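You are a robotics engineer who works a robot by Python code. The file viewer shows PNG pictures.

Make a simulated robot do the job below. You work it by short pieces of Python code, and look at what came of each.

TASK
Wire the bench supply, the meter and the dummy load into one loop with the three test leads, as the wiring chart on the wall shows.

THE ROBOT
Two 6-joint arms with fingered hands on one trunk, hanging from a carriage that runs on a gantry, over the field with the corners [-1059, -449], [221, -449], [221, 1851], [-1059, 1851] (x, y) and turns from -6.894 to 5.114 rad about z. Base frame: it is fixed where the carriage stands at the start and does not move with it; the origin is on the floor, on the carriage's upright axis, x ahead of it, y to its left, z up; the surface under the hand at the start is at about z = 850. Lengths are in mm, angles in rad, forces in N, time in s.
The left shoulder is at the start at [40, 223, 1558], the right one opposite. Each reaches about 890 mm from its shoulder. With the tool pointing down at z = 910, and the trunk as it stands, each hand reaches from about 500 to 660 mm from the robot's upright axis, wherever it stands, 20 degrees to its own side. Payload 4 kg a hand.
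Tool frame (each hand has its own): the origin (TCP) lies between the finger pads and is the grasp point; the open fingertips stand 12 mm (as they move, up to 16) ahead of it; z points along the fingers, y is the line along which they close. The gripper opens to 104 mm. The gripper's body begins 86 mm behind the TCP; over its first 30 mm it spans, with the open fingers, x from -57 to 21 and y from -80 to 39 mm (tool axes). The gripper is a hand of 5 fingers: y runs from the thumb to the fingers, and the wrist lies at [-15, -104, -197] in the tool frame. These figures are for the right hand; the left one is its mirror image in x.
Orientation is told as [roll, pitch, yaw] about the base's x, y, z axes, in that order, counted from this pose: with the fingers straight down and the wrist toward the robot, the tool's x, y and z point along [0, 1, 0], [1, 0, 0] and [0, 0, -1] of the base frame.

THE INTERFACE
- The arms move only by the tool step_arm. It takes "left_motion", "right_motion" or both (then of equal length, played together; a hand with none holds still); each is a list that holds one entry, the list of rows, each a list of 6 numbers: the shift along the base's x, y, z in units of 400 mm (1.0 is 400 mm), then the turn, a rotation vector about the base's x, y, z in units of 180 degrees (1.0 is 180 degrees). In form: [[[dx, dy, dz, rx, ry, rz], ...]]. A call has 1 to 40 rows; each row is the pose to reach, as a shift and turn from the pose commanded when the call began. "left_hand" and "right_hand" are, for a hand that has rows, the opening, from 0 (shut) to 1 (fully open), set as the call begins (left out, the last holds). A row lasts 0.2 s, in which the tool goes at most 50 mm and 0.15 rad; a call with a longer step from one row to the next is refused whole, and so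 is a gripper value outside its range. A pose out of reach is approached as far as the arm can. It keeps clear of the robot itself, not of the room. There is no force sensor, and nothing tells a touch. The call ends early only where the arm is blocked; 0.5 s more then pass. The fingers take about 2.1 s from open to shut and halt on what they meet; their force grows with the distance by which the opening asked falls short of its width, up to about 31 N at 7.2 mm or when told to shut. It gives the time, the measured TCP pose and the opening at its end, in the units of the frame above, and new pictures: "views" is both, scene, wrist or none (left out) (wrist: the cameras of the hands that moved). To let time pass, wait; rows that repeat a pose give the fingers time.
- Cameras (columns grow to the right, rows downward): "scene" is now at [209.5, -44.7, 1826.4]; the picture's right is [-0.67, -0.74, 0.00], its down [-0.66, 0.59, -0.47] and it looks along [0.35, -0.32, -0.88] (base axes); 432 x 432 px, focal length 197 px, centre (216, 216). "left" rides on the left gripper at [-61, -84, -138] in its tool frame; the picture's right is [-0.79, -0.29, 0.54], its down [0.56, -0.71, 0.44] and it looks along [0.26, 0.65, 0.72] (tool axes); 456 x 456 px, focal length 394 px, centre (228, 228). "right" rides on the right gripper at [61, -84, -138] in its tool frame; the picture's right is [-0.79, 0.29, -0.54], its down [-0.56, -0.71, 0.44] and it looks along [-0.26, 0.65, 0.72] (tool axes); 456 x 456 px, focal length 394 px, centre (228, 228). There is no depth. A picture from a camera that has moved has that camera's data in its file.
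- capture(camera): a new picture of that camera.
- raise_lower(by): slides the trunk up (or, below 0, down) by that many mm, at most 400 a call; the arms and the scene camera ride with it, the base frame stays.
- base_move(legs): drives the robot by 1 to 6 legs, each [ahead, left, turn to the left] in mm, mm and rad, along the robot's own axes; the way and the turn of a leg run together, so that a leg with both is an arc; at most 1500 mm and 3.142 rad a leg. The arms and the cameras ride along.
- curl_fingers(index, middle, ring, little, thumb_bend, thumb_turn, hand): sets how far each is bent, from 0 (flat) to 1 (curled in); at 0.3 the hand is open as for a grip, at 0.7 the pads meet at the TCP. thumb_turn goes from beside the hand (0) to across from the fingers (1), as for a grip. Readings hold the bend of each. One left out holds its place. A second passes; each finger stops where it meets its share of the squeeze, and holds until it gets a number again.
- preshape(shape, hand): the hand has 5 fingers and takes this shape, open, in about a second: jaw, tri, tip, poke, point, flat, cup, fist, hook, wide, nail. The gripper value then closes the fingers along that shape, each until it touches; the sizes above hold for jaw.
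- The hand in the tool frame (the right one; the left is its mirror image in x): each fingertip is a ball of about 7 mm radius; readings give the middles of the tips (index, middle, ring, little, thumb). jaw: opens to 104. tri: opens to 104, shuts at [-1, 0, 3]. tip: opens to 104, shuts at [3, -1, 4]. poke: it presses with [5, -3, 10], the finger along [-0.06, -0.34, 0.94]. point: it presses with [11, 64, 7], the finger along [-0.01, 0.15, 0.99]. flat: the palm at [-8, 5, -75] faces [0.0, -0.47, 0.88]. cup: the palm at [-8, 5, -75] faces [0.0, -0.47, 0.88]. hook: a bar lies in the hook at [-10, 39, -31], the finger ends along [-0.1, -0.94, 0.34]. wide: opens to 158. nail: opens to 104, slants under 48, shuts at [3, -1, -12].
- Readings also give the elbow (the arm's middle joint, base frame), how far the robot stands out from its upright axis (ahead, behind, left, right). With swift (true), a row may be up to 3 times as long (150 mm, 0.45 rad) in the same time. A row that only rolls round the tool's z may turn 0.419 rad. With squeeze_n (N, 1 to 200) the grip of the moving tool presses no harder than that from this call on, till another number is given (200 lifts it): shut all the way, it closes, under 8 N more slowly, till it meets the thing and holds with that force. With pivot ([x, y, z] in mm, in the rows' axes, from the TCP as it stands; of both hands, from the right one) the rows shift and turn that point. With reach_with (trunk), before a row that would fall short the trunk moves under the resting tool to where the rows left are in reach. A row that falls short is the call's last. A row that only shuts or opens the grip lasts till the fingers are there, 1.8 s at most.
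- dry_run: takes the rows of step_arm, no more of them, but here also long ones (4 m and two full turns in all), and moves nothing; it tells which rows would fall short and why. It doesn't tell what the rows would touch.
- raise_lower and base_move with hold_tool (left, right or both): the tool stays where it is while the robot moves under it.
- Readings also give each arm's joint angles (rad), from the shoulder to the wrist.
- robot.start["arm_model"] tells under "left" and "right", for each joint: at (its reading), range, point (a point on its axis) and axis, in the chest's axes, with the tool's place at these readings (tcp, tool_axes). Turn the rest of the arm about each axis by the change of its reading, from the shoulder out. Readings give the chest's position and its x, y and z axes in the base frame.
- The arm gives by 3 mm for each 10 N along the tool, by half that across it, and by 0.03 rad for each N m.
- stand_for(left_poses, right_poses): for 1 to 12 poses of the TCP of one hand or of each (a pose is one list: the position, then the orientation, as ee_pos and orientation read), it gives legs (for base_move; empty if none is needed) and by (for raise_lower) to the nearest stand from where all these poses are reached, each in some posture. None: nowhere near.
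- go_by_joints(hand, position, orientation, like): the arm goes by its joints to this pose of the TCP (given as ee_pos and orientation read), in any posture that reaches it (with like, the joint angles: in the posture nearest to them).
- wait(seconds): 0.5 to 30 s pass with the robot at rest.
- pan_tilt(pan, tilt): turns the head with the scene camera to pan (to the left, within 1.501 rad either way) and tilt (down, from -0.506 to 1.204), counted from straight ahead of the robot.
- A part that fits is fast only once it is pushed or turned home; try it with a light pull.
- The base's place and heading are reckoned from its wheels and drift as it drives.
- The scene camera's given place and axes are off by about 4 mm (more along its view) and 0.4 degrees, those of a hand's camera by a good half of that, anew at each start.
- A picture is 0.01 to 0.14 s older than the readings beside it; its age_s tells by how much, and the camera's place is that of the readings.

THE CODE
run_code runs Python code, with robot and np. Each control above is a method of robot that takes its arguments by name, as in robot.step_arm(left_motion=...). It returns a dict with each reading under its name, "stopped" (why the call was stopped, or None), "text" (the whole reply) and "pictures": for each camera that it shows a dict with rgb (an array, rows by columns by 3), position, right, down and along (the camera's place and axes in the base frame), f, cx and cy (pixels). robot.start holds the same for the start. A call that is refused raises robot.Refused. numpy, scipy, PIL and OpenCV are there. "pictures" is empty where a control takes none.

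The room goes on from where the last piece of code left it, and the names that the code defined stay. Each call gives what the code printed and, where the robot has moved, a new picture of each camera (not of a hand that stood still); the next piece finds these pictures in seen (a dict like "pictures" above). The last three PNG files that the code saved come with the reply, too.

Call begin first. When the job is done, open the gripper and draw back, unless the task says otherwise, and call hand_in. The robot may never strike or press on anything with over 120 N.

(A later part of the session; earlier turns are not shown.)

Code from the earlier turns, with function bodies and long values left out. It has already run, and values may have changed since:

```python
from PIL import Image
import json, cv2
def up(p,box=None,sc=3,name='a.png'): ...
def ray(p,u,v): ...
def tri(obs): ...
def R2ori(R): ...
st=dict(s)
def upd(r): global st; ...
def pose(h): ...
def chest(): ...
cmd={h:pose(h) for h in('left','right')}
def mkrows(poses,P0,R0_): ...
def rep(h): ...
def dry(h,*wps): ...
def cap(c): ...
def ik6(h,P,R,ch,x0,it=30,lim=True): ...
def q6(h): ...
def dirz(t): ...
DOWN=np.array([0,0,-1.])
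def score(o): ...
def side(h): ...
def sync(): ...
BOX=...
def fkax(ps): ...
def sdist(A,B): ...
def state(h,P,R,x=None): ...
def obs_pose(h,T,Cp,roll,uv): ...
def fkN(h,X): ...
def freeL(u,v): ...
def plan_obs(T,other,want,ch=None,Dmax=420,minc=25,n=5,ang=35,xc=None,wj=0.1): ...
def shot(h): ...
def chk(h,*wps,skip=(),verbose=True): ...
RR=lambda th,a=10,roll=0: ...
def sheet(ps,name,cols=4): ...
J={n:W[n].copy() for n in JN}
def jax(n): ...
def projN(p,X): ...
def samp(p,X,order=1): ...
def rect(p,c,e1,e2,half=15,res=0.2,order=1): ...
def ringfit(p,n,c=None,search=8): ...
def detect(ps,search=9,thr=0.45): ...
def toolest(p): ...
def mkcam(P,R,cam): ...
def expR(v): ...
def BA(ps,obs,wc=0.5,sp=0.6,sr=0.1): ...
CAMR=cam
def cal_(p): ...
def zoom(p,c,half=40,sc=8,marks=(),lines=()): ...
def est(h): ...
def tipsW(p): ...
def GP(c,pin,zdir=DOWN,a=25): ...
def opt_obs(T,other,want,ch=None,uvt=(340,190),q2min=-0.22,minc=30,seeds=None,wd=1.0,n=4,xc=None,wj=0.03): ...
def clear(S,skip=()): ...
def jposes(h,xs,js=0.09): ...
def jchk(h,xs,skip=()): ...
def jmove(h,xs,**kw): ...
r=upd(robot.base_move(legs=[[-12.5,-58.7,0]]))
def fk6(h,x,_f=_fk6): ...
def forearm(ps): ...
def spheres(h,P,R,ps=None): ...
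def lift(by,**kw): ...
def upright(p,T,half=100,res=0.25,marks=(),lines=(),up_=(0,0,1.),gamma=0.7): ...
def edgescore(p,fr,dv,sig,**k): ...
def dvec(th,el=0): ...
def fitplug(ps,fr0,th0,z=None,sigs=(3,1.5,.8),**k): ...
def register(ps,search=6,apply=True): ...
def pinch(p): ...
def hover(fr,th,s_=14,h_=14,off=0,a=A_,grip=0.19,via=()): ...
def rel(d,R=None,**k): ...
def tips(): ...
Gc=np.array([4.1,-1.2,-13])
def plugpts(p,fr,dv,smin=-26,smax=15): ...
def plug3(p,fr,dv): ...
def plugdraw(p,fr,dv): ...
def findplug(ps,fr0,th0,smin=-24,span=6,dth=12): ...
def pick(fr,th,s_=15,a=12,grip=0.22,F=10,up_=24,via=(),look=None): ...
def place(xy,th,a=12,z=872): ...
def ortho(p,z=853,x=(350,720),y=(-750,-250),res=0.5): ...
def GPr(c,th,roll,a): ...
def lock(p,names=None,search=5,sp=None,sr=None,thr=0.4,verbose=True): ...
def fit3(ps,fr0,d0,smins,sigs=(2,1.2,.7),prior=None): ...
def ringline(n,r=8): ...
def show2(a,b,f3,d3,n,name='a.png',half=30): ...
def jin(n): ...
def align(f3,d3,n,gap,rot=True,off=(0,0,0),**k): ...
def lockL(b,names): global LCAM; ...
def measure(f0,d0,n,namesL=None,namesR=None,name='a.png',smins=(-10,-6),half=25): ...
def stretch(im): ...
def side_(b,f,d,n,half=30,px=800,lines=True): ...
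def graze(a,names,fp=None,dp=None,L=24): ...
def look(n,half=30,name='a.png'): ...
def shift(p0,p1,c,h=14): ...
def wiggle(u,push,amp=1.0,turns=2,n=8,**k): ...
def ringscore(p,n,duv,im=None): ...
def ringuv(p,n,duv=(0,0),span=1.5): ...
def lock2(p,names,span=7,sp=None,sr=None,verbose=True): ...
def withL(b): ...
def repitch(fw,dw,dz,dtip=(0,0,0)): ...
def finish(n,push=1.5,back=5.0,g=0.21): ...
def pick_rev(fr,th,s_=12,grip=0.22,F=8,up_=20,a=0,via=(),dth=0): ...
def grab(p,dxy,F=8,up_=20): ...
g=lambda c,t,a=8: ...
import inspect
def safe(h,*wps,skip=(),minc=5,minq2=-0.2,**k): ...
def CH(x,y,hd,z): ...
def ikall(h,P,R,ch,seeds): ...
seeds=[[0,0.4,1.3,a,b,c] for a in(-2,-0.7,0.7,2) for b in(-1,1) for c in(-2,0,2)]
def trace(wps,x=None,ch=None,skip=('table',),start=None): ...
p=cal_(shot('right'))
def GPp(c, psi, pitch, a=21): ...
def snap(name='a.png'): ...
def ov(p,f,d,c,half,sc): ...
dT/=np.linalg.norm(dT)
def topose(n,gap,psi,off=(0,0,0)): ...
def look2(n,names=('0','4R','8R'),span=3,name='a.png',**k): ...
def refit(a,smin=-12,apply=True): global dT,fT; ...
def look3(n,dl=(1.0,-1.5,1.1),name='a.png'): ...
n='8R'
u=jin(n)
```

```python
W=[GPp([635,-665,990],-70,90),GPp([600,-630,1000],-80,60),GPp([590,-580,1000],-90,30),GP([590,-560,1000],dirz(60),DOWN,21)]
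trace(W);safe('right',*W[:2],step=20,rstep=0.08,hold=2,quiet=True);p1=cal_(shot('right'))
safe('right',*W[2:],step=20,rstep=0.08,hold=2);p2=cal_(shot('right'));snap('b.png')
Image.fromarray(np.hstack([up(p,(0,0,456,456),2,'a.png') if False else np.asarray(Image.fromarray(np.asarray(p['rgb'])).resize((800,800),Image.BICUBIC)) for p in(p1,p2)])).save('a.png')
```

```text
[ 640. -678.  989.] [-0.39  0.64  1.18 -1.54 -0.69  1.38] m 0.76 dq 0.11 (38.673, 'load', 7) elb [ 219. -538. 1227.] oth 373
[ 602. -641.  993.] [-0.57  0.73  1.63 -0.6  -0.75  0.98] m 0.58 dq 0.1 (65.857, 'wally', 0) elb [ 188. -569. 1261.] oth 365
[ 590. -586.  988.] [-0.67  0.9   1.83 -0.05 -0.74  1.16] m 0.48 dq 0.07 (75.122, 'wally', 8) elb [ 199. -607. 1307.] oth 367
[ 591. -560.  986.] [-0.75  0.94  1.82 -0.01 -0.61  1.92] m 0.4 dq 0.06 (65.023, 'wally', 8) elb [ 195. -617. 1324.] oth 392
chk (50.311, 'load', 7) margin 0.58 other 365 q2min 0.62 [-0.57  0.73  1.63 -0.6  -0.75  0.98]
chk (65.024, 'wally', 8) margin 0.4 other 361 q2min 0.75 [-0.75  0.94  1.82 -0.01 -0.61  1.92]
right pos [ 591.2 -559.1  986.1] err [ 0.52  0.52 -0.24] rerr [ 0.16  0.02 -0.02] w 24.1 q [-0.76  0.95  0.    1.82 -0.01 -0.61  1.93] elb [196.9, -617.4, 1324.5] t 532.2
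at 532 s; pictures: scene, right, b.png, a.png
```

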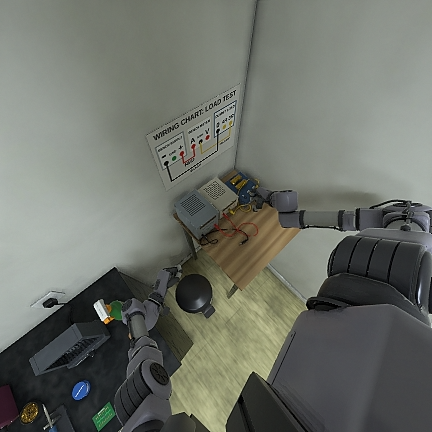

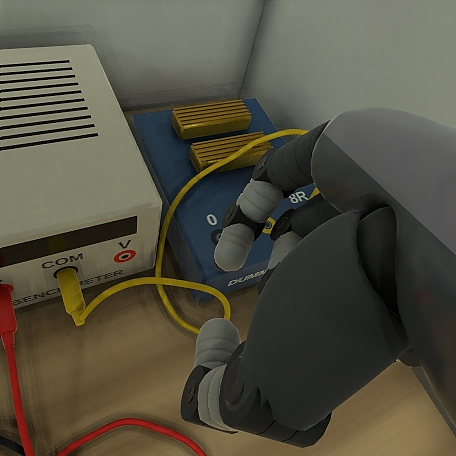

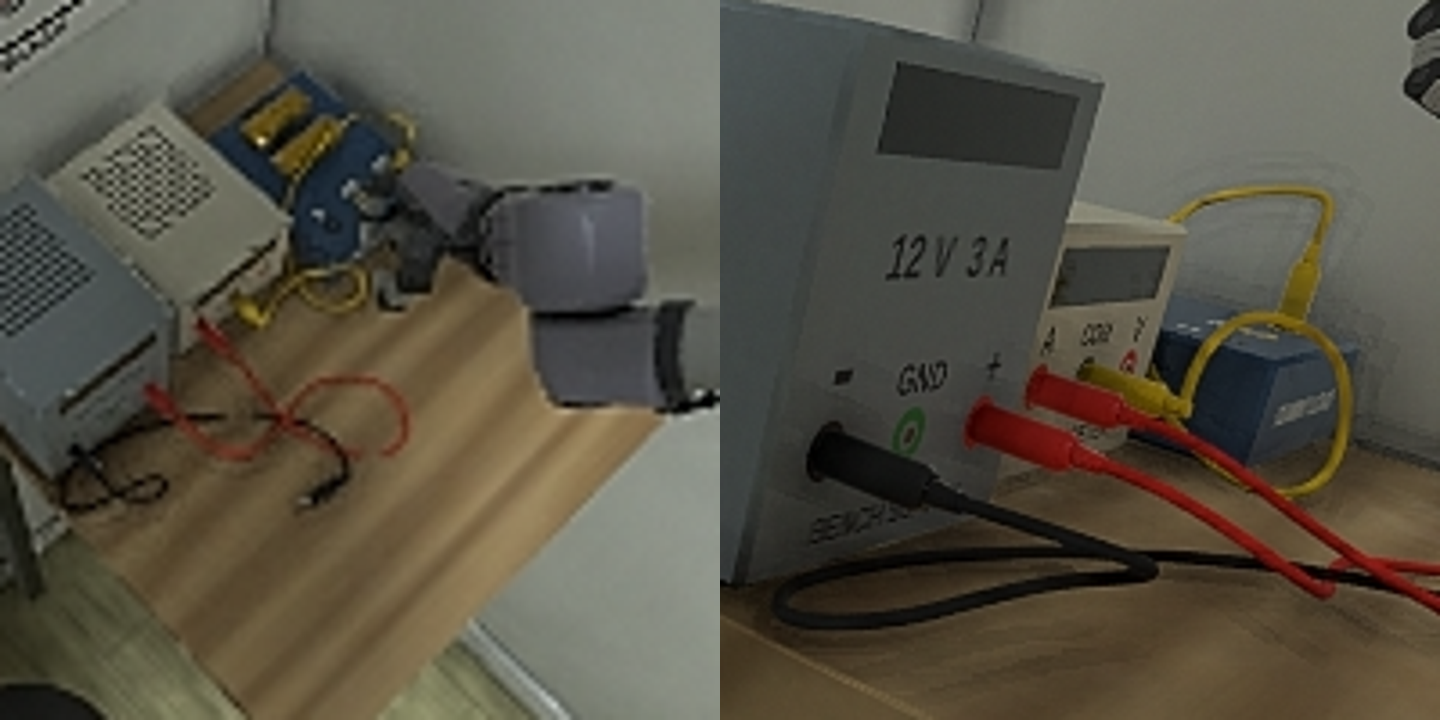

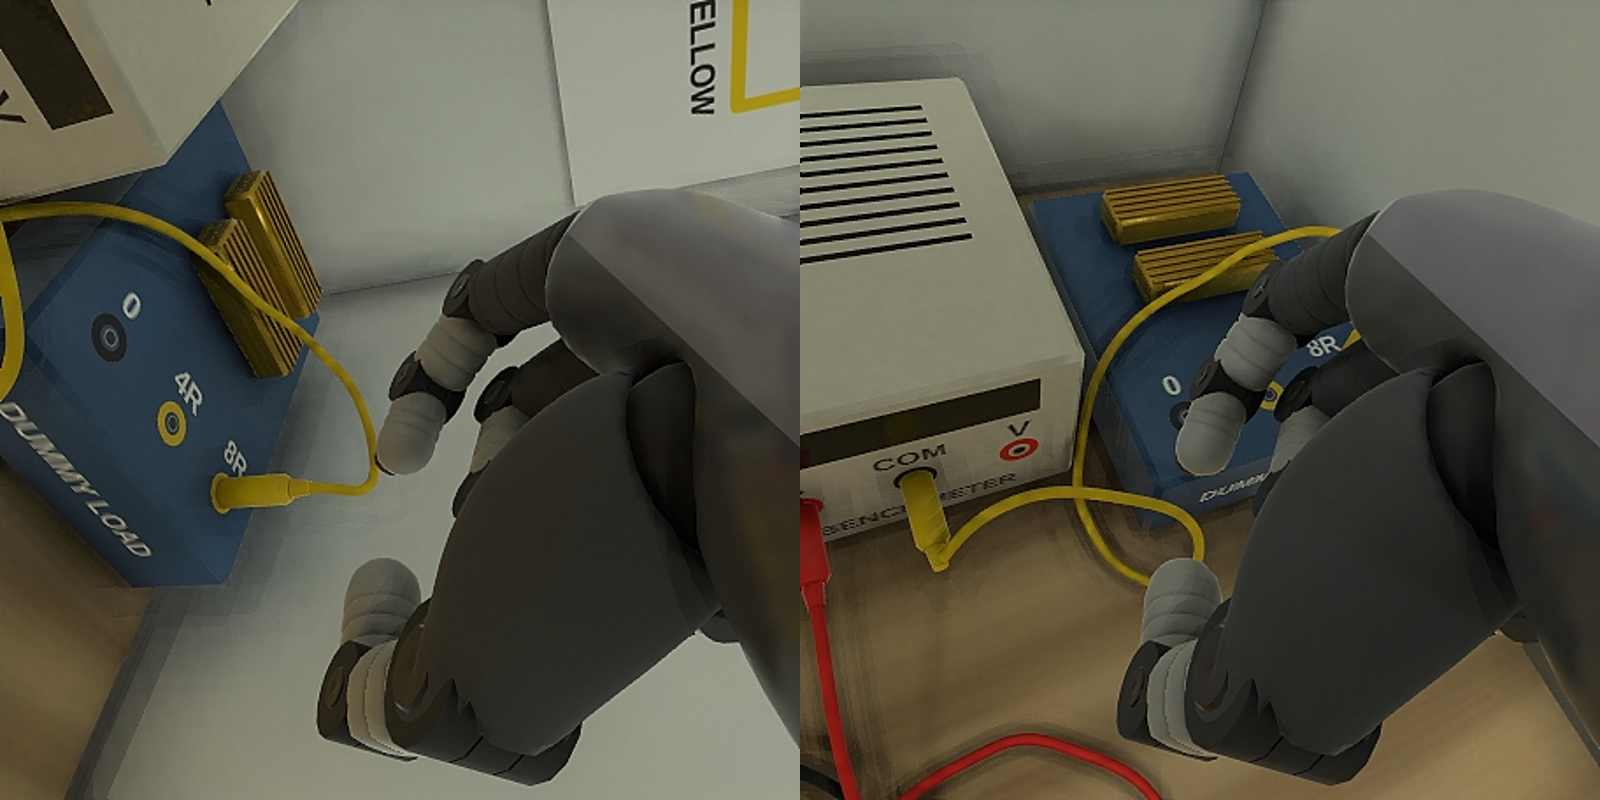

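```python
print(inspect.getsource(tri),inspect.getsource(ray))
k=456/800
p1l=lock2(p1,['0','4R'],span=4,sp=1.5);p2l=lock2(p2,['V'],span=4,sp=1.5)
def rayd(p,u,v):
    d=np.array(p['right'])*(u-p['cx'])/p['f']+np.array(p['down'])*(v-p['cy'])/p['f']+np.array(p['along']);return d/np.linalg.norm(d)
def tri2(L):
    A=sum(np.eye(3)-np.outer(d,d) for o,d in L);B=sum((np.eye(3)-np.outer(d,d))@o for o,d in L);X=np.linalg.solve(A,B);return X,[round(np.linalg.norm(np.cross(X-o,d)),1) for o,d in L]
print('meter corner',tri2([(p1l['position'],rayd(p1l,165*k,163*k)),(p2l['position'],rayd(p2l,282*k,357*k))]))
bL=withL(shot('left'));sc=cap('scene')
Ls=[]
for p_,pts in((p1l,[(327*k,295*k),(470*k,274*k)]),(p2l,[(466*k,2*k),(423*k,168*k)]),(bL,[(256+(977-720)/3.6,91),(256+(973-720)/3.6,90+36/3.6)]),(sc,[(190+268/6,160+50/6),(256,2)])):
    for uv in pts:
        d=rayd(p_,*uv);o=np.array(p_['position']);Ls.append((o[:2],d[:2]/np.linalg.norm(d[:2])))
A=sum(np.eye(2)-np.outer(d,d) for o,d in Ls);B=sum((np.eye(2)-np.outer(d,d))@o for o,d in Ls);X=np.linalg.solve(A,B);print('wall corner',X,[round(float(d[0]*(X-o)[1]-d[1]*(X-o)[0]),1) for o,d in Ls])
P,R=GP([0,0,0],DOWN,dirz(0),21);cm=mkcam(P,R,CAMR);print('cam',cm['position'])
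for nm,uv,l in(('tip',(227,275),11),('DIP',(237,235),33),('PIP',(268,182),50),('thumbIP',(218,378),-28)):
    d=rayd(cm,*uv);print(nm,cm['position']+d*(l-cm['position'][1])/d[1])
print(P+R@np.array([6.3,7.3,-12.1]),P+R@np.array([0,-12.5,-12.5]),P+R@np.array([-15,-104,-197]))
Image.fromarray(np.hstack([zoom(p1l,(94,93),30,10),zoom(p2l,(161,203),30,10)])).save('a.png')
```

```text
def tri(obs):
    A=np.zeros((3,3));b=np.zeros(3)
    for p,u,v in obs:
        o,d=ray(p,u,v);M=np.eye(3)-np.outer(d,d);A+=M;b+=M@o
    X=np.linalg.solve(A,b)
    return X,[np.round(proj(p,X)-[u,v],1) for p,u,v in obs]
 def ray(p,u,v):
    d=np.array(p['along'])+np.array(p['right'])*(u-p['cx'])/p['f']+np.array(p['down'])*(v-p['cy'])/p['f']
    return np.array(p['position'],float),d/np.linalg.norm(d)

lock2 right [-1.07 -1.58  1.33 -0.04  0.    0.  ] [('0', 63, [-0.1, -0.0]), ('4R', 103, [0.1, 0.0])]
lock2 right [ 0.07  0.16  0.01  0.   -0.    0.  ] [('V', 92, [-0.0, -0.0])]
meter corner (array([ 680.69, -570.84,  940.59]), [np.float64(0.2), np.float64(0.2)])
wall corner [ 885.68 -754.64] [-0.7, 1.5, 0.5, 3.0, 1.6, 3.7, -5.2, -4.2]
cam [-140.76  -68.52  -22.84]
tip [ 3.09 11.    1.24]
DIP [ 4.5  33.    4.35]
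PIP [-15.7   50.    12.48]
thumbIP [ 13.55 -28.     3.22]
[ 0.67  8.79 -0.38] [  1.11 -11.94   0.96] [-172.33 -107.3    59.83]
at 532 s; pictures: a.png
```

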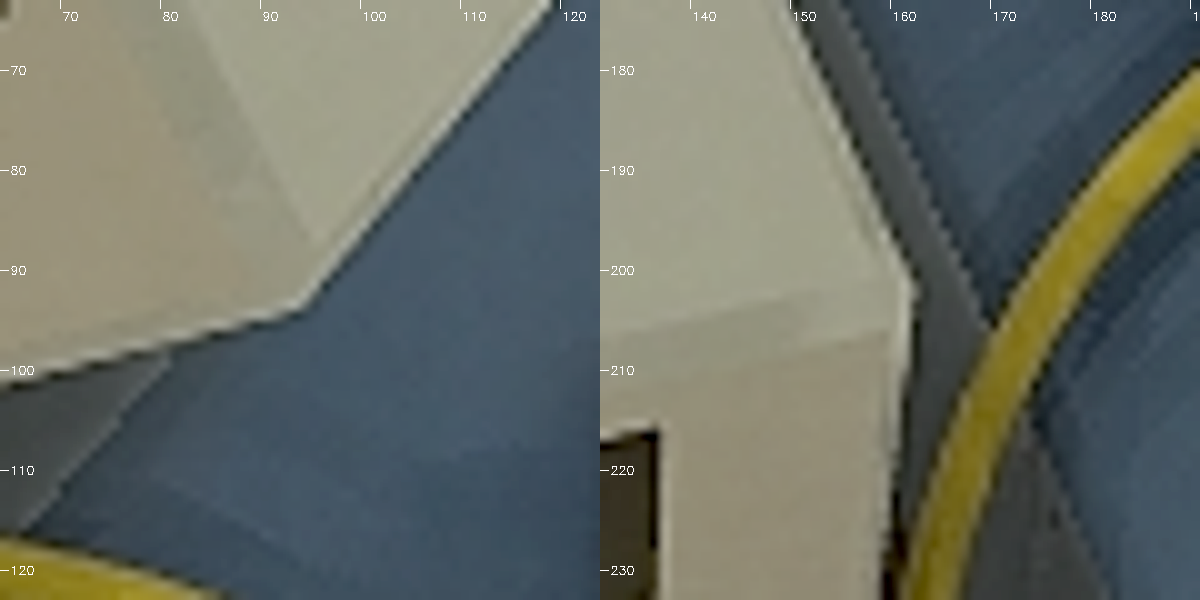

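```python
BOX['wally']=([-3000,-2000,0],[2000,-750,3000]);BOX['meter']=([680,-572,850],[860,-443,943])
def detJ(x):
    p,r,ps,ax=fk6('right',np.array(x,float));return np.linalg.det(np.vstack([np.cross(ax,p-ps).T/300,ax.T]))
c0,C0=chest();PL,RL=pose('left');xl=q6('left')
for dz in(0,-20,-40,-60,-80):
    o=ik6('left',PL,RL,(c0+[0,0,dz],C0),xl,it=60);xl=o[0];print(dz,xl,clear(spheres('left',PL,RL,o[1])),o[1][2].round())
for dz in(-40,-60,-80):
  for psi in(-20,-15,-10):
    P,R=GP(J['0']+[0,0,19],DOWN,dirz(psi),21);o=ik6('right',P,R,(c0+[0,0,dz],C0),[-0.3,0.66,1,0,0.8,-0.5],it=80)
    if o:print(dz,psi,o[0],round(detJ(o[0]),3),clear(spheres('right',P,R,o[1]),('table','load','meter')),o[1][2].round())
chN=(c0+[0,0,-60],C0)
P,R=GP([513,-420,858],dirz(90),DOWN,21)
for o in ikall('right',P,R,chN,seeds):print('pick',o[0],round(detJ(o[0]),3),clear(spheres('right',P,R,o[1]),('table',)),o[1][2].round())
for o in ikall('right',P,R,(c0,C0),seeds):print('pick0',o[0],round(detJ(o[0]),3),clear(spheres('right',P,R,o[1]),('table',)),o[1][2].round())
```

```text
Traceback (most recent call last):
  File "code130", line 6, in <module>
    o=ik6('left',PL,RL,(c0+[0,0,dz],C0),xl,it=60);xl=o[0];print(dz,xl,clear(spheres('left',PL,RL,o[1])),o[1][2].round())
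                                                     ~^^^
TypeError: 'NoneType' object is not subscriptable
at 532 s; pictures: none, as the robot has not moved
```

```python
xl=q6('left');p_,r_,ps_,_=fk6('left',xl);PL=C0@p_+c0;RL=C0@r_;print(xl,PL,pose('left')[0])
for dz in(0,-10,-20,-40,-60,-80):
    o=ik6('left',PL,RL,(c0+[0,0,dz],C0),xl+[0,0,0.1,0,0,0],it=100)
    if o is None:print(dz,'none');continue
    xl=o[0];print(dz,xl,clear(spheres('left',PL,RL,o[1])),o[1][2].round())
for dz in(-40,-60,-80):
  for psi in(-20,-15,-10):
    P,R=GP(J['0']+[0,0,19],DOWN,dirz(psi),21);o=ik6('right',P,R,(c0+[0,0,dz],C0),[-0.3,0.66,1,0,0.8,-0.5],it=80)
    if o:print(dz,psi,o[0],round(detJ(o[0]),3),clear(spheres('right',P,R,o[1]),('table','load','meter')),o[1][2].round())
chN=(c0+[0,0,-60],C0)
P,R=GP([513,-420,858],dirz(90),DOWN,21)
for o in ikall('right',P,R,chN,seeds):print('pick',o[0],round(detJ(o[0]),3),clear(spheres('right',P,R,o[1]),('table',)),o[1][2].round())
for o in ikall('right',P,R,(c0,C0),seeds):print('pick0',o[0],round(detJ(o[0]),3),clear(spheres('right',P,R,o[1]),('table',)),o[1][2].round())
```

```text
[ 0.52 -0.2   0.34  1.48 -1.11 -1.41] [ 588.7  -141.79  891.93] [ 589.1 -141.8  890.2]
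0 [ 0.47 -0.2   0.42  1.45 -1.12 -1.36] (51.336, 'bottle2', 5) [ 349.   86. 1207.]
-10 [ 0.35 -0.21  0.69  1.35 -1.14 -1.2 ] (51.336, 'bottle2', 5) [ 314.   73. 1178.]
-20 [ 0.3  -0.23  0.81  1.31 -1.16 -1.12] (51.336, 'bottle2', 5) [ 299.   66. 1162.]
-40 [ 0.23 -0.25  0.99  1.24 -1.19 -1.01] (51.336, 'bottle2', 5) [ 278.   54. 1135.]
-60 [ 0.18 -0.27  1.13  1.18 -1.23 -0.92] (51.336, 'bottle2', 5) [ 263.   45. 1112.]
-80 [ 0.14 -0.29  1.24  1.13 -1.26 -0.85] (51.336, 'bottle2', 5) [ 253.   35. 1091.]
-40 -20 [-0.22  0.6   0.85 -0.04  0.83 -0.54] 0.775 (37.234, 'wally', 5) [ 259. -519. 1171.]
-40 -15 [-0.16  0.62  0.71 -0.17  0.98 -0.47] 0.775 (20.081, 'wally', 5) [ 279. -519. 1171.]
-40 -10 [-0.06  0.62  0.52 -0.29  1.14 -0.43] 0.652 (3.378, 'wally', 5) [ 306. -515. 1173.]
-60 -20 [-0.3   0.65  1.    0.03  0.75 -0.55] 0.734 (37.234, 'wally', 5) [ 242. -535. 1163.]
-60 -15 [-0.25  0.66  0.87 -0.1   0.89 -0.46] 0.804 (20.081, 'wally', 5) [ 258. -535. 1162.]
-60 -10 [-0.18  0.67  0.73 -0.22  1.04 -0.4 ] 0.803 (3.378, 'wally', 5) [ 278. -533. 1162.]
-80 -20 [-0.38  0.69  1.13  0.12  0.68 -0.59] 0.644 (37.234, 'wally', 5) [ 229. -551. 1157.]
-80 -15 [-0.33  0.7   1.01 -0.03  0.81 -0.47] 0.755 (20.081, 'wally', 5) [ 242. -551. 1155.]
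-80 -10 [-0.27  0.71  0.88 -0.16  0.95 -0.4 ] 0.819 (3.378, 'wally', 5) [ 259. -549. 1154.]
pick [-0.65  0.8   1.66 -2.46  0.32 -2.43] 0.243 (100.938, 'supply', 0) [ 184. -587. 1224.]
pick [-0.66  0.45  1.85  0.26 -0.51  0.79] -0.518 (100.938, 'supply', 0) [ 120. -503. 1170.]
pick0 [-0.55  0.36  1.63  0.36 -0.42  0.58] -0.587 (100.938, 'supply', 0) [ 137. -469. 1203.]
at 532 s; pictures: none, as the robot has not moved
```

```python
DZ=-50;chN=(c0+[0,0,DZ],C0)
x=np.array([-0.65,0.8,1.66,-2.46,0.32,-2.43])
for t in(90,95,100,105,110,120,130):
    P,R=GP([513,-420,858],dirz(t),DOWN,21);o=ik6('right',P,R,chN,x,it=100)
    if o: x=o[0];print(t,x,round(detJ(x),2),clear(spheres('right',P,R,o[1]),('table',)),o[1][2].round())
    else: print(t,None)
Pf,Rf=GP(J['0']+[0,0,19],DOWN,dirz(-15),21);of=ik6('right',Pf,Rf,chN,[-0.25,0.66,0.87,-0.1,0.89,-0.46],it=80);Sf=spheres('right',Pf,Rf,of[1]);print(of[0])
outs=opt_obs(J['0'],Sf,(-0.25,0.95,0.2),ch=chN,q2min=-0.19,minc=40,seeds=[q6('left'),q6('left')+[0,0,0.5,0,0,0]],wj=0.1)
```

```text
90 [-0.63  0.76  1.61 -2.39  0.3  -2.55] 0.24 (100.938, 'supply', 0) [ 180. -578. 1224.]
95 [-0.62  0.73  1.54 -2.06  0.28 -2.97] 0.25 (97.488, 'supply', 0) [ 177. -572. 1218.]
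100 None
105 None
110 None
120 None
130 None
[-0.2   0.64  0.79 -0.14  0.93 -0.46]
2.2 [ 608. -151.  879.] [ 0.23 -0.98 -1.41] [ 0.54 -0.19  0.3   1.66 -1.33 -2.46] D 620 cam [495. -21. 875.] uv [364. 187.] (39.691, 'bench', 5) 394
2.33 [ 606. -138.  891.] [-0.09 -0.97 -1.16] [ 0.35 -0.19  0.74  1.54 -1.34 -2.02] D 634 cam [495.  -5. 902.] uv [369. 198.] (35.889, 'bench', 13) 403
at 532 s; pictures: none, as the robot has not moved
```

```python
for d in([0,0,0],[0,20,45],[-20,20,45],[-40,20,45],[-40,10,30],[-60,15,45]):
    Pn=PL+[0,0,DZ]+d;o=ik6('left',Pn,RL,chN,q6('left')+[0,0,0.3,0,0,0],it=100)
    if o:print(d,o[0],clear(spheres('left',Pn,RL,o[1])),o[1][2].round())
def fkw(x,ch):
    p,r,ps,_=fk6('right',np.array(x,float));c,C=ch;return C@p+c,C@r,ps@C.T+c
def xof(w,x0): 
    o=ik6('right',*w,chN,x0,it=100);return o[0]
xA=xof(GP([530,-450,910],dirz(90),DOWN,21),[-0.66,0.45,1.85,0.26,-0.51,0.79])
xB=xof(GPp([630,-590,985],-20,90),[-0.3,0.66,1.1,0,0.75,-0.5]);print(xA,xB)
for t in np.linspace(0,1,15):
    x=xA+t*(xB-xA);P,R,ps=fkw(x,chN);print(round(t,2),x,round(detJ(x),2),(P+R@Gc).round(),(R@dT).round(2),clear(spheres('right',P,R,ps)))
```

```text
[0, 0, 0] [ 0.48 -0.2   0.42  1.45 -1.12 -1.36] (33.766, 'bench', 5) [ 350.   86. 1157.]
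[0, 20, 45] [ 0.21 -0.22  1.04  1.25 -1.22 -0.98] (39.821, 'bottle', 5) [ 272.   64. 1121.]
[-20, 20, 45] [ 0.14 -0.22  1.14  1.23 -1.24 -0.96] (47.802, 'bench', 13) [ 249.   58. 1115.]
[-40, 20, 45] [ 0.07 -0.22  1.23  1.22 -1.26 -0.94] (69.067, 'bottle', 13) [ 227.   52. 1111.]
[-40, 10, 30] [ 0.1  -0.23  1.13  1.24 -1.23 -1.01] (38.0, 'bench', 13) [ 237.   52. 1113.]
[-60, 15, 45] [ 0.01 -0.23  1.3   1.2  -1.28 -0.94] (76.361, 'bench', 5) [ 206.   44. 1109.]
[-0.73  0.66  1.93  0.27 -0.5   1.  ] [-0.69  0.85  1.57  0.68  0.54 -1.03]
0.0 [-0.73  0.66  1.93  0.27 -0.5   1.  ] -0.39 [ 530. -450.  910.] [-0.02  1.    0.03] (43.602, 'table', 0)
0.07 [-0.73  0.68  1.9   0.3  -0.43  0.86] -0.36 [ 535. -454.  909.] [-0.13  0.99 -0.03] (45.494, 'table', 0)
0.14 [-0.72  0.69  1.88  0.33 -0.35  0.71] -0.32 [ 540. -459.  909.] [-0.23  0.97 -0.1 ] (48.218, 'table', 0)
0.21 [-0.72  0.7   1.85  0.36 -0.28  0.57] -0.28 [ 546. -465.  909.] [-0.32  0.93 -0.17] (51.735, 'table', 0)
0.29 [-0.72  0.71  1.83  0.38 -0.2   0.42] -0.24 [ 552. -472.  910.] [-0.39  0.89 -0.26] (55.999, 'table', 0)
0.36 [-0.71  0.73  1.8   0.41 -0.13  0.28] -0.19 [ 559. -480.  913.] [-0.44  0.83 -0.35] (60.963, 'table', 0)
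0.43 [-0.71  0.74  1.78  0.44 -0.05  0.13] -0.14 [ 567. -489.  916.] [-0.46  0.76 -0.45] (57.208, 'meter', 0)
0.5 [-0.71  0.75  1.75  0.47  0.02 -0.01] -0.09 [ 575. -499.  920.] [-0.47  0.69 -0.55] (53.54, 'meter', 0)
0.57 [-0.71  0.77  1.72  0.5   0.1  -0.16] -0.03 [ 583. -510.  925.] [-0.46  0.61 -0.65] (50.93, 'meter', 0)
0.64 [-0.7   0.78  1.7   0.53  0.17 -0.3 ] 0.03 [ 592. -521.  931.] [-0.42  0.52 -0.74] (49.529, 'meter', 0)
0.71 [-0.7   0.79  1.67  0.56  0.25 -0.45] 0.09 [ 600. -534.  939.] [-0.37  0.42 -0.83] (49.455, 'meter', 0)
0.79 [-0.7   0.81  1.65  0.59  0.32 -0.59] 0.15 [ 609. -547.  949.] [-0.3   0.32 -0.9 ] (50.777, 'meter', 0)
0.86 [-0.69  0.82  1.62  0.62  0.39 -0.74] 0.21 [ 616. -561.  959.] [-0.22  0.22 -0.95] (52.769, 'meter', 7)
0.93 [-0.69  0.83  1.6   0.65  0.47 -0.88] 0.26 [ 624. -575.  971.] [-0.13  0.11 -0.99] (51.704, 'meter', 7)
1.0 [-0.69  0.85  1.57  0.68  0.54 -1.03] 0.32 [ 630. -590.  985.] [-0.03 -0.01 -1.  ] (53.02, 'meter', 7)
at 532 s; pictures: none, as the robot has not moved
```

```python
safe('right',GP([530,-450,965],dirz(80),DOWN,21),step=20,rstep=0.08)
safe('left',(cmd['left'][0]+[-20,22,20],cmd['left'][1]),minq2=-0.22,step=8)
r=lift(-50);print(r['stopped'],chest()[0],pose('left')[0],pose('right')[0])
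safe('left',(cmd['left'][0]+[0,3,18],cmd['left'][1]),minq2=-0.23,step=8,hold=2)
safe('right',GP([513,-422,895],dirz(90),DOWN,21),skip=('table',),step=12,rstep=0.06,hold=2)
p=cal_(shot('right'));bl=shot('left');bl=lock2(bl,['gnd','V'],span=7)
Image.fromarray(np.hstack([ortho(p,z=855.7,x=(430,620),y=(-510,-330),res=0.3),cv2.resize(zoom(bl,(370,190),70,5,lines=[[projN(bl,X) for X in ringline(k_,8)] for k_ in('gnd','V','0','4R')]),(634,634))])).save('a.png')
```

```text
chk (81.9, 'wally', 8) margin 0.4 other 296 q2min 0.6 [-0.73  0.6   1.95  0.05 -0.57  1.26]
right pos [ 531.2 -449.6  950.6] err [ 0.69 -0.19 -0.74] rerr [-0.22  0.1  -0.06] w 24.1 q [-0.74  0.6   0.    1.95  0.05 -0.58  1.26] elb [127.4, -547.3, 1262.9] t 534.0
Traceback (most recent call last):
  File "code134", line 2, in <module>
    safe('left',(cmd['left'][0]+[-20,22,20],cmd['left'][1]),minq2=-0.22,step=8)
    ~~~~^^^^^^^^^^^^^^^^^^^^^^^^^^^^^^^^^^^^^^^^^^^^^^^^^^^^^^^^^^^^^^^^^^^^^^^
  File "code105", line 5, in safe
    assert o is not None,('IK fail',P,R2ori(R),x)
           ^^^^^^^^^^^^^
AssertionError: ('IK fail', array([ 579.17, -128.62,  900.85]), array([-0.93, -0.41, -0.45]), array([ 0.52, -0.2 ,  0.34,  1.48, -1.11, -1.41]))
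at 534 s; pictures: scene, right
```

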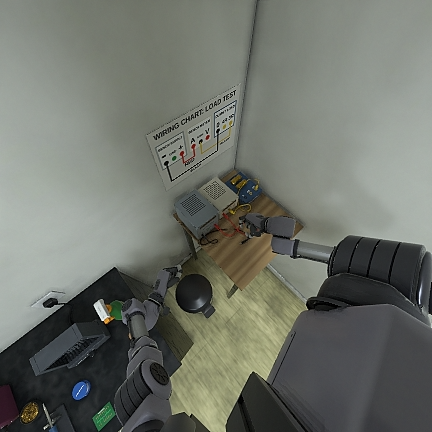

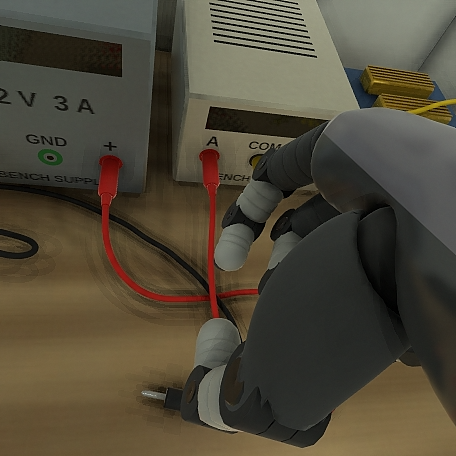

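```python
r=lift(-50);print(r['stopped'],chest()[0],pose('left')[0],pose('right')[0])
safe('right',GP([513,-422,895],dirz(90),DOWN,21),skip=('table',),step=12,rstep=0.06,hold=2)
p=cal_(shot('right'));bl=shot('left');bl=lock2(bl,['gnd','V'],span=7)
Image.fromarray(np.hstack([ortho(p,z=855.7,x=(430,620),y=(-510,-330),res=0.3),cv2.resize(zoom(bl,(370,170),70,5,lines=[[projN(bl,X) for X in ringline(k_,8)] for k_ in('gnd','V','0','4R')]),(634,634))])).save('a.png')
```

```text
None [ 166.6 -110.2 1443.6] [ 589.2 -141.6  840.9] [ 529.1 -449.4  900.2]
chk (101.472, 'supply', 0) margin 0.42 other 265 q2min 0.52 [-0.72  0.52  1.94  0.23 -0.53  0.9 ]
right pos [ 512.4 -420.1  880. ] err [-1.    1.23 -1.34] rerr [-0.32 -0.04 -0.03] w 24.1 q [-0.71  0.51  0.    1.94  0.22 -0.54  0.9 ] elb [117.3, -523.2, 1198.1] t 536.4
lock2 left [-0.43 -1.25  0.55  0.6   0.    0.2 ] [('gnd', 8, [0.0, -0.0]), ('V', 20, [-0.0, 0.0])]
at 536 s; pictures: scene, right, left, a.png
```

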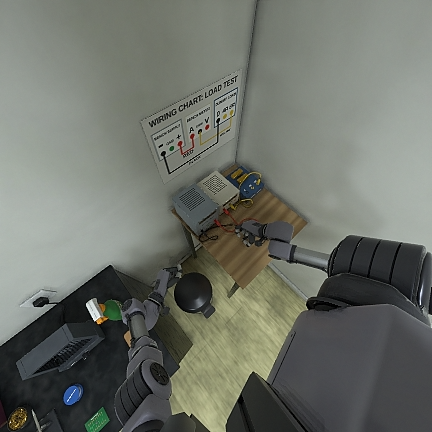

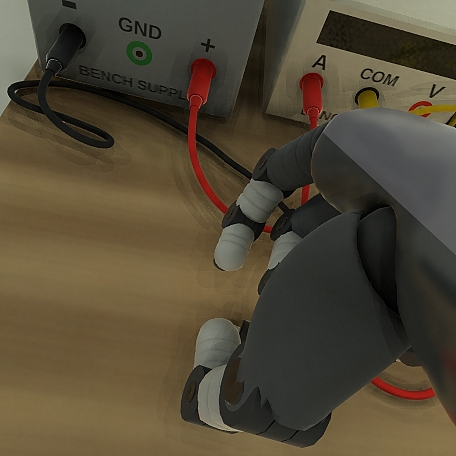

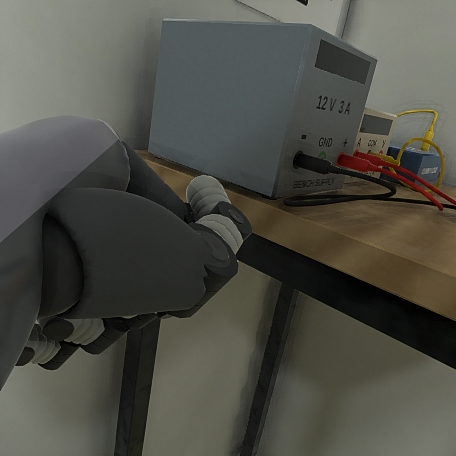

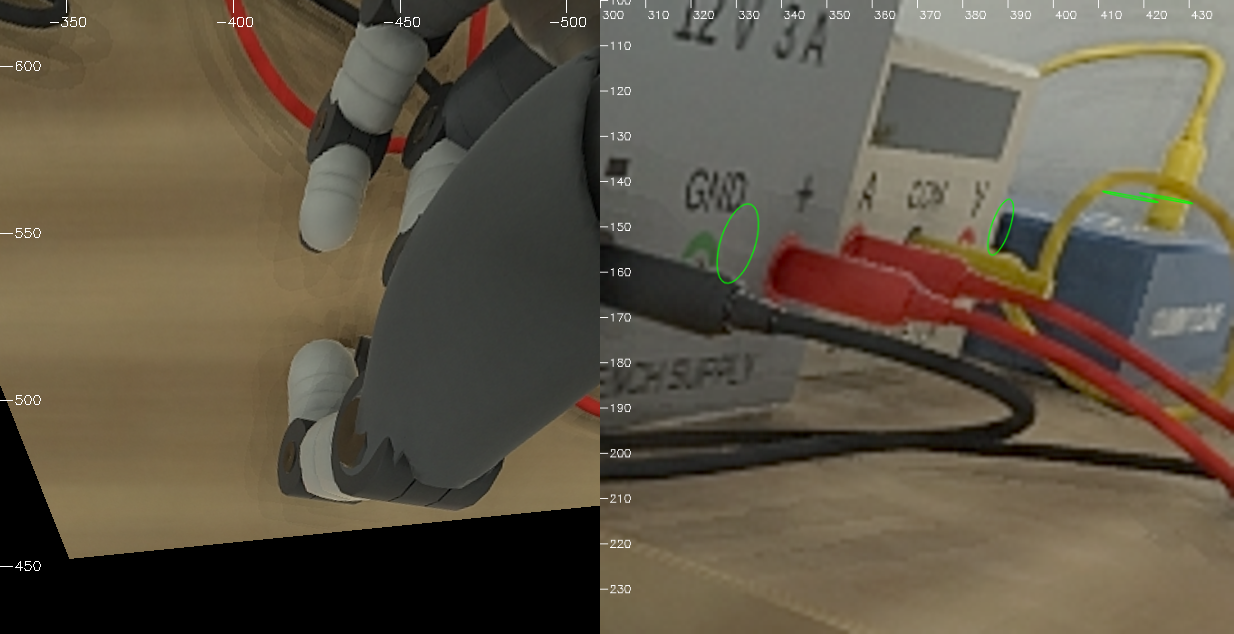

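```python
safe('right',GP([495,-470,897],dirz(85),DOWN,21),skip=('table',),step=12,rstep=0.06,hold=2)
p=cal_(shot('right'))
Image.fromarray(ortho(p,z=855.7,x=(440,630),y=(-560,-370),res=0.25)).save('a.png')
```

```text
chk (111.879, 'load', 0) margin 0.32 other 283 q2min 0.57 [-0.84  0.66  1.87  0.05 -0.38  1.25]
right pos [ 495.  -468.1  882.6] err [-0.45  1.26 -0.74] rerr [-0.12  0.22  0.15] w 24.1 q [-0.84  0.65  0.    1.88  0.05 -0.39  1.25] elb [117.9, -562.9, 1237.2] t 538.0
at 538 s; pictures: scene, right, a.png
```

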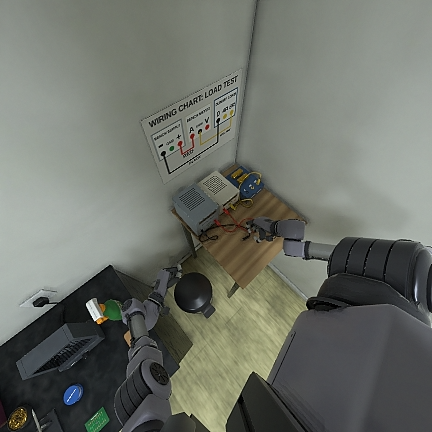

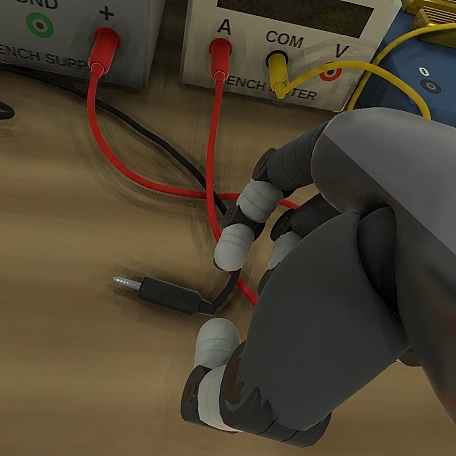

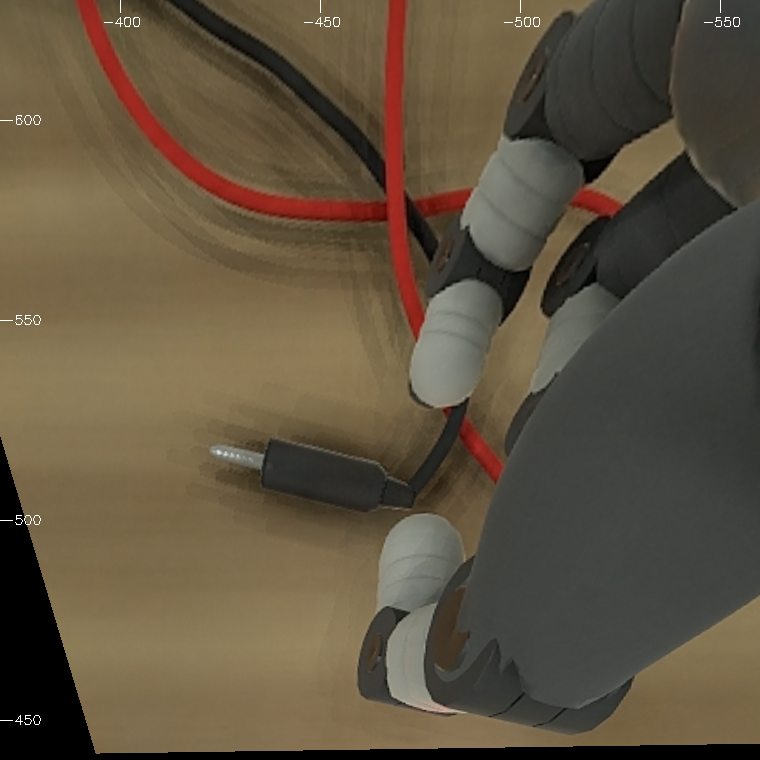

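```python
fr,th,scv=findplug([p],[514,-436.5,855.7],79,smin=-24);print(fr,th,scv)
q,q1,q2=pick(fr,th,s_=20,a=21,F=10,up_=24)
f1,t1,s1=fitplug([q1],fr,th,z=855.7,sigs=(1.5,.8),smin=-12);fT1=q1['Re'].T@(f1-q1['Pe']);dT1=q1['Re'].T@dirz(t1);print(f1,t1,s1,fT1,dT1)
```

```text
[ 514.18 -436.47  855.7 ] 75.43180376029726 1.282350248309959
right pos [ 508.5 -454.5  858.8] err [-1.2   0.78 -0.54] rerr [-0.11  0.19  0.1 ] w 24.1 q [-0.71  0.47  0.    1.82 -0.05 -0.5   1.29] elb [111.9, -510.6, 1190.6] t 539.9
fit [ 513.45 -436.9   855.7 ] 74.7597678766208 1.43 pinch rel: along 1.7994022940804197 across 0.417704644522635 z 872.0213401686399 [8.0, 18.3, -12.0] [0.9, -18.9, -12.9]
right pos [ 508.3 -455.5  845.8] err [-0.55  1.42  0.88] rerr [-0.03  0.09  0.03] w 24.1 q [-0.69  0.45  0.    1.76 -0.05 -0.46  1.26] elb [114.7, -503.4, 1182.4] t 541.9
down [ 508.69 -456.23  858.45] ([8.7, 17.3, -11.6], [0.9, -18.9, -12.9], 37.1)
shut [ 506.57 -455.76  858.57] ([7.5, 8.9, -12.1], [1.2, -14.4, -12.8], 24.1)
right pos [ 508.4 -457.1  868.1] err [-0.45 -0.18 -0.82] rerr [-0.16  0.22 -0.07] w 6.2 q [-0.74  0.5   0.    1.85 -0.06 -0.51  1.33] elb [110.2, -521.1, 1199.7] t 544.8
up [ 506.81 -456.7   881.94] ([7.8, 7.7, -12.0], [0.5, -12.9, -14.0], 21.9)
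[ 512.63 -436.7   855.7 ] 76.4595083106781 1.4838606515080315 [21.71 -6.05 -2.64] [ 0.9  -0.25  0.36]
at 545 s; pictures: scene, right, a.png
```

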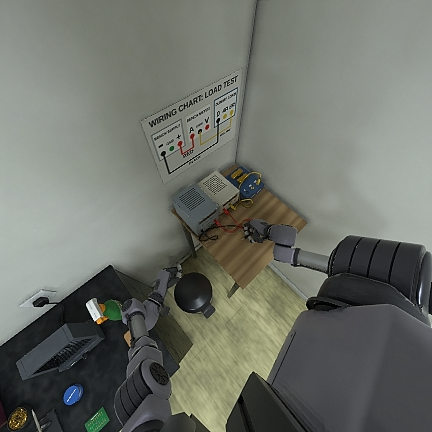

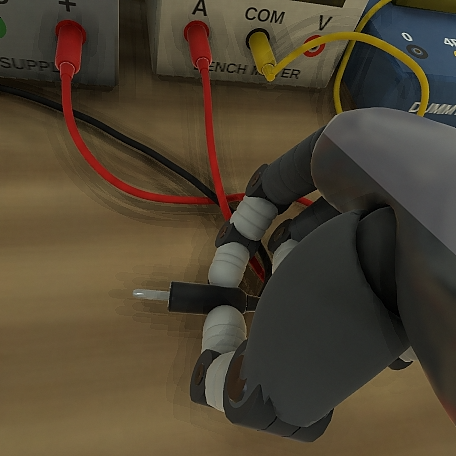

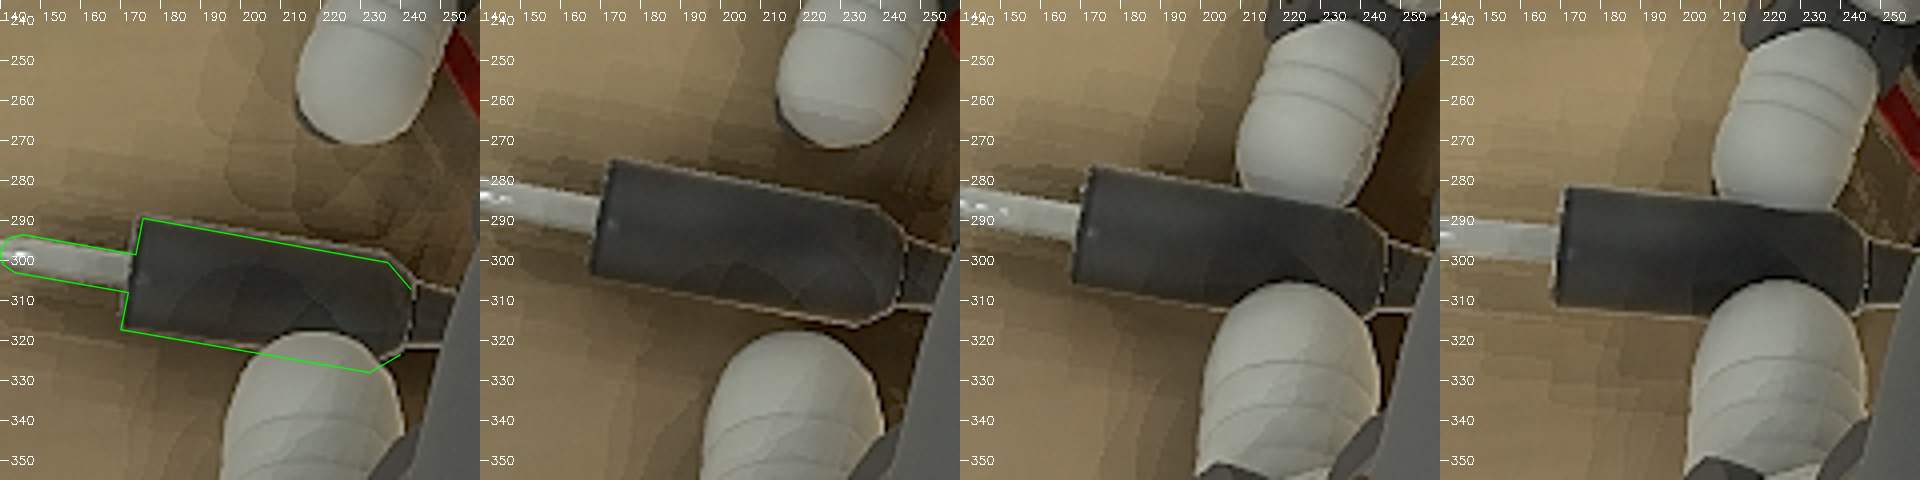

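```python
fT,dT=fT1.copy(),dT1.copy();rel([0,0,0],grip=0,squeeze_n=13,hold=2,quiet=True);refit(cal_(shot('right')));print(fT,dT)
chN=chest();wA=GP([545,-465,925],dirz(88),DOWN,21)
xA=xof(wA,q6('right'));xB=xof(GPp([630,-590,990],-18,90),[-0.6,0.8,1.5,0.5,0.6,-0.9]);print(xA,xB)
for t in np.linspace(0,1,11):
    x=xA+t*(xB-xA);P,R,ps=fkw(x,chN);print(round(t,2),x,round(detJ(x),2),(P+R@Gc).round(),(R@dT).round(2),clear(spheres('right',P,R,ps)))
safe('right',wA,skip=('table',),step=12,rstep=0.06,quiet=True)
jmove('right',[xA+t*(xB-xA) for t in(0.1,0.2,0.3)],hold=1);print(xA+0.3*(xB-xA));snap();print(tips())
```

```text
refit [ 2.24 -0.51  3.82]
[20.4  -7.82 -1.97] [ 0.87 -0.3   0.38]
[-0.74  0.75  1.93  0.24 -0.49  1.14] [-0.7   0.87  1.56  0.62  0.57 -0.96]
0.0 [-0.74  0.75  1.93  0.24 -0.49  1.14] -0.34 [ 545. -465.  925.] [-0.04  1.   -0.03] (58.617, 'table', 0)
0.1 [-0.74  0.76  1.89  0.28 -0.38  0.93] -0.3 [ 550. -469.  923.] [-0.2   0.97 -0.11] (60.36, 'table', 0)
0.2 [-0.74  0.78  1.85  0.32 -0.28  0.72] -0.25 [ 556. -476.  922.] [-0.33  0.92 -0.21] (63.68, 'meter', 0)
0.3 [-0.73  0.79  1.82  0.35 -0.17  0.51] -0.2 [ 564. -484.  923.] [-0.43  0.84 -0.33] (57.33, 'meter', 0)
0.4 [-0.73  0.8   1.78  0.39 -0.06  0.3 ] -0.13 [ 572. -494.  925.] [-0.48  0.75 -0.46] (52.441, 'meter', 0)
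0.5 [-0.72  0.81  1.74  0.43  0.04  0.09] -0.06 [ 582. -507.  930.] [-0.49  0.63 -0.6 ] (49.36, 'meter', 0)
0.6 [-0.72  0.82  1.7   0.47  0.15 -0.12] 0.01 [ 592. -520.  937.] [-0.46  0.51 -0.73] (48.401, 'meter', 0)
0.7 [-0.71  0.83  1.67  0.51  0.26 -0.33] 0.09 [ 603. -536.  946.] [-0.39  0.37 -0.84] (49.758, 'meter', 0)
0.8 [-0.71  0.84  1.63  0.54  0.36 -0.54] 0.17 [ 613. -553.  958.] [-0.28  0.23 -0.93] (53.462, 'meter', 0)
0.9 [-0.71  0.86  1.59  0.58  0.47 -0.75] 0.25 [ 622. -571.  973.] [-0.14  0.08 -0.99] (54.382, 'meter', 7)
1.0 [-0.7   0.87  1.56  0.62  0.57 -0.96] 0.33 [ 630. -590.  990.] [ 0.   -0.08 -1.  ] (56.234, 'wally', 5)
chk (79.562, 'meter', 0) margin 0.41 other 305 q2min 0.58 [-0.74  0.75  1.93  0.24 -0.49  1.14]
right pos [ 567.1 -485.2  910.5] err [-0.82  0.65  0.32] rerr [-0.38 -0.17 -0.19] w 6.4 q [-0.73  0.78  0.    1.82  0.31 -0.17  0.55] elb [163.0, -585.2, 1240.7] t 549.6
[-0.73  0.79  1.82  0.35 -0.17  0.51]
([6.6, 6.9, -12.5], [0.5, -12.9, -14.0], 20.8)
at 550 s; pictures: scene, right, a.png
```

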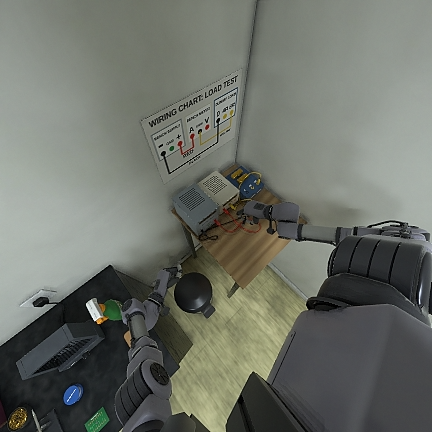

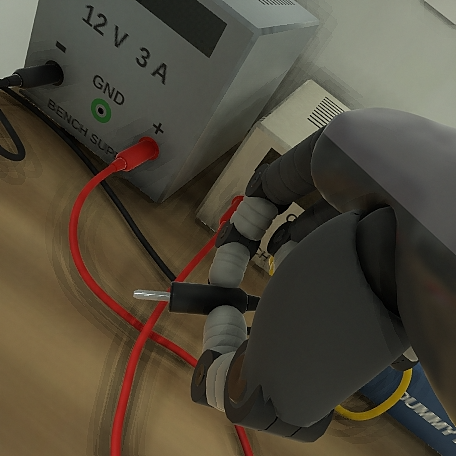

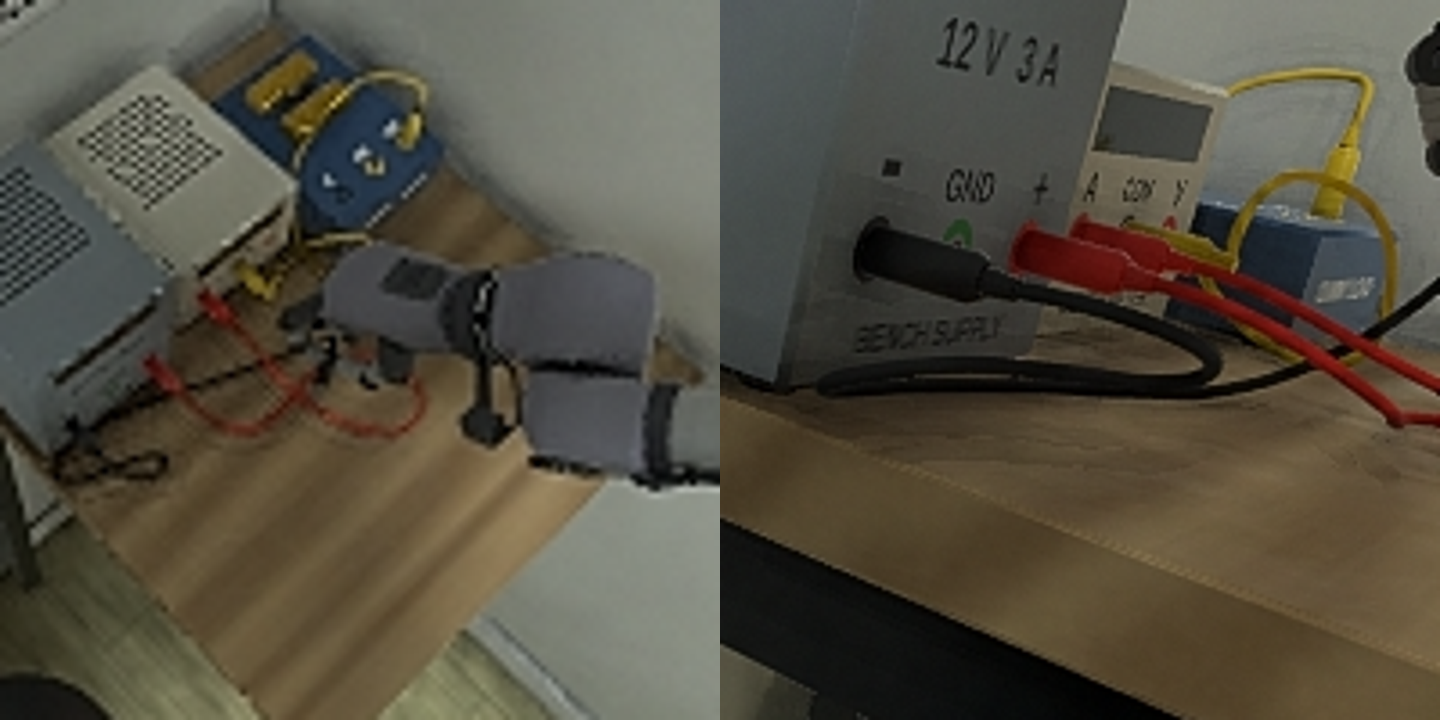

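```python
xt=xA+0.85*(xB-xA);P,R,ps=fkw(xt,chest());print(R2ori(pose('right')[1]),st['right_orientation'],P,R2ori(R),xt)
like=[float(v) for v in np.r_[xt[:2],0,xt[2:]]]
r=upd(robot.go_by_joints(hand='right',position=[float(v) for v in P],orientation=[float(v) for v in R2ori(R)],like=like));print(r['stopped'],r['text'][-400:])
cmd['right']=(P,R);rep('right');print(q6('right'),detJ(q6('right')));snap();print(tips())
```

```text
[ 0.12 -0.21  0.21] [0.116, -0.211, 0.213] [ 630.04 -565.21  960.36] [-0.88 -0.35  1.05] [-0.71  0.85  1.61  0.56  0.41 -0.65]
Traceback (most recent call last):
  File "code139", line 3, in <module>
    r=upd(robot.go_by_joints(hand='right',position=[float(v) for v in P],orientation=[float(v) for v in R2ori(R)],like=like));print(r['stopped'],r['text'][-400:])
          ~~~~~~~~~~~~~~~~~~^^^^^^^^^^^^^^^^^^^^^^^^^^^^^^^^^^^^^^^^^^^^^^^^^^^^^^^^^^^^^^^^^^^^^^^^^^^^^^^^^^^^^^^^^^^^^^^^
Refused: it found no way there; nothing moved
at 550 s; pictures: scene
```

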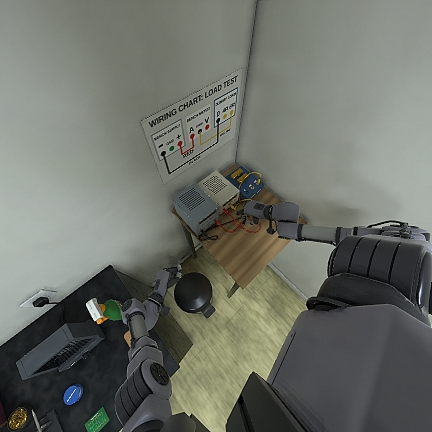

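```python
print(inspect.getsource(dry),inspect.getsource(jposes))
xF=xof(GP(J['0']+[0,0,19],DOWN,dirz(-15),21),[-0.2,0.64,0.79,-0.14,0.93,-0.46])
x0=q6('right');Wp=[fkw(x0+t*(xB-x0),chest())[:2] for t in np.linspace(0,1,16)[1:]]+[fkw(xB+t*(xF-xB),chest())[:2] for t in np.linspace(0,1,8)[1:]]
r=robot.dry_run(right_motion=[mkrows(Wp,*cmd['right'])]);print(r['text'])
```

```text
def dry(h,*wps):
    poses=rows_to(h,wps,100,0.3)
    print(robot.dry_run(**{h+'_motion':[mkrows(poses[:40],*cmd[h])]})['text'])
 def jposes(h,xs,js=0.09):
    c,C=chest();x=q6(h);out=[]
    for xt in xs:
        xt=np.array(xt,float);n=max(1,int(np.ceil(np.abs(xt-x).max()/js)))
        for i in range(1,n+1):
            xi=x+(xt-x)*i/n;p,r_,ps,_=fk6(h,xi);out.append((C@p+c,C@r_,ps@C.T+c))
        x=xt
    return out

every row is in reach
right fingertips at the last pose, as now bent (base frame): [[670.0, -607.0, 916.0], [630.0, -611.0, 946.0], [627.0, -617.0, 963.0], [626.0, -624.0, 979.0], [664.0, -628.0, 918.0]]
at 550 s; pictures: scene
```

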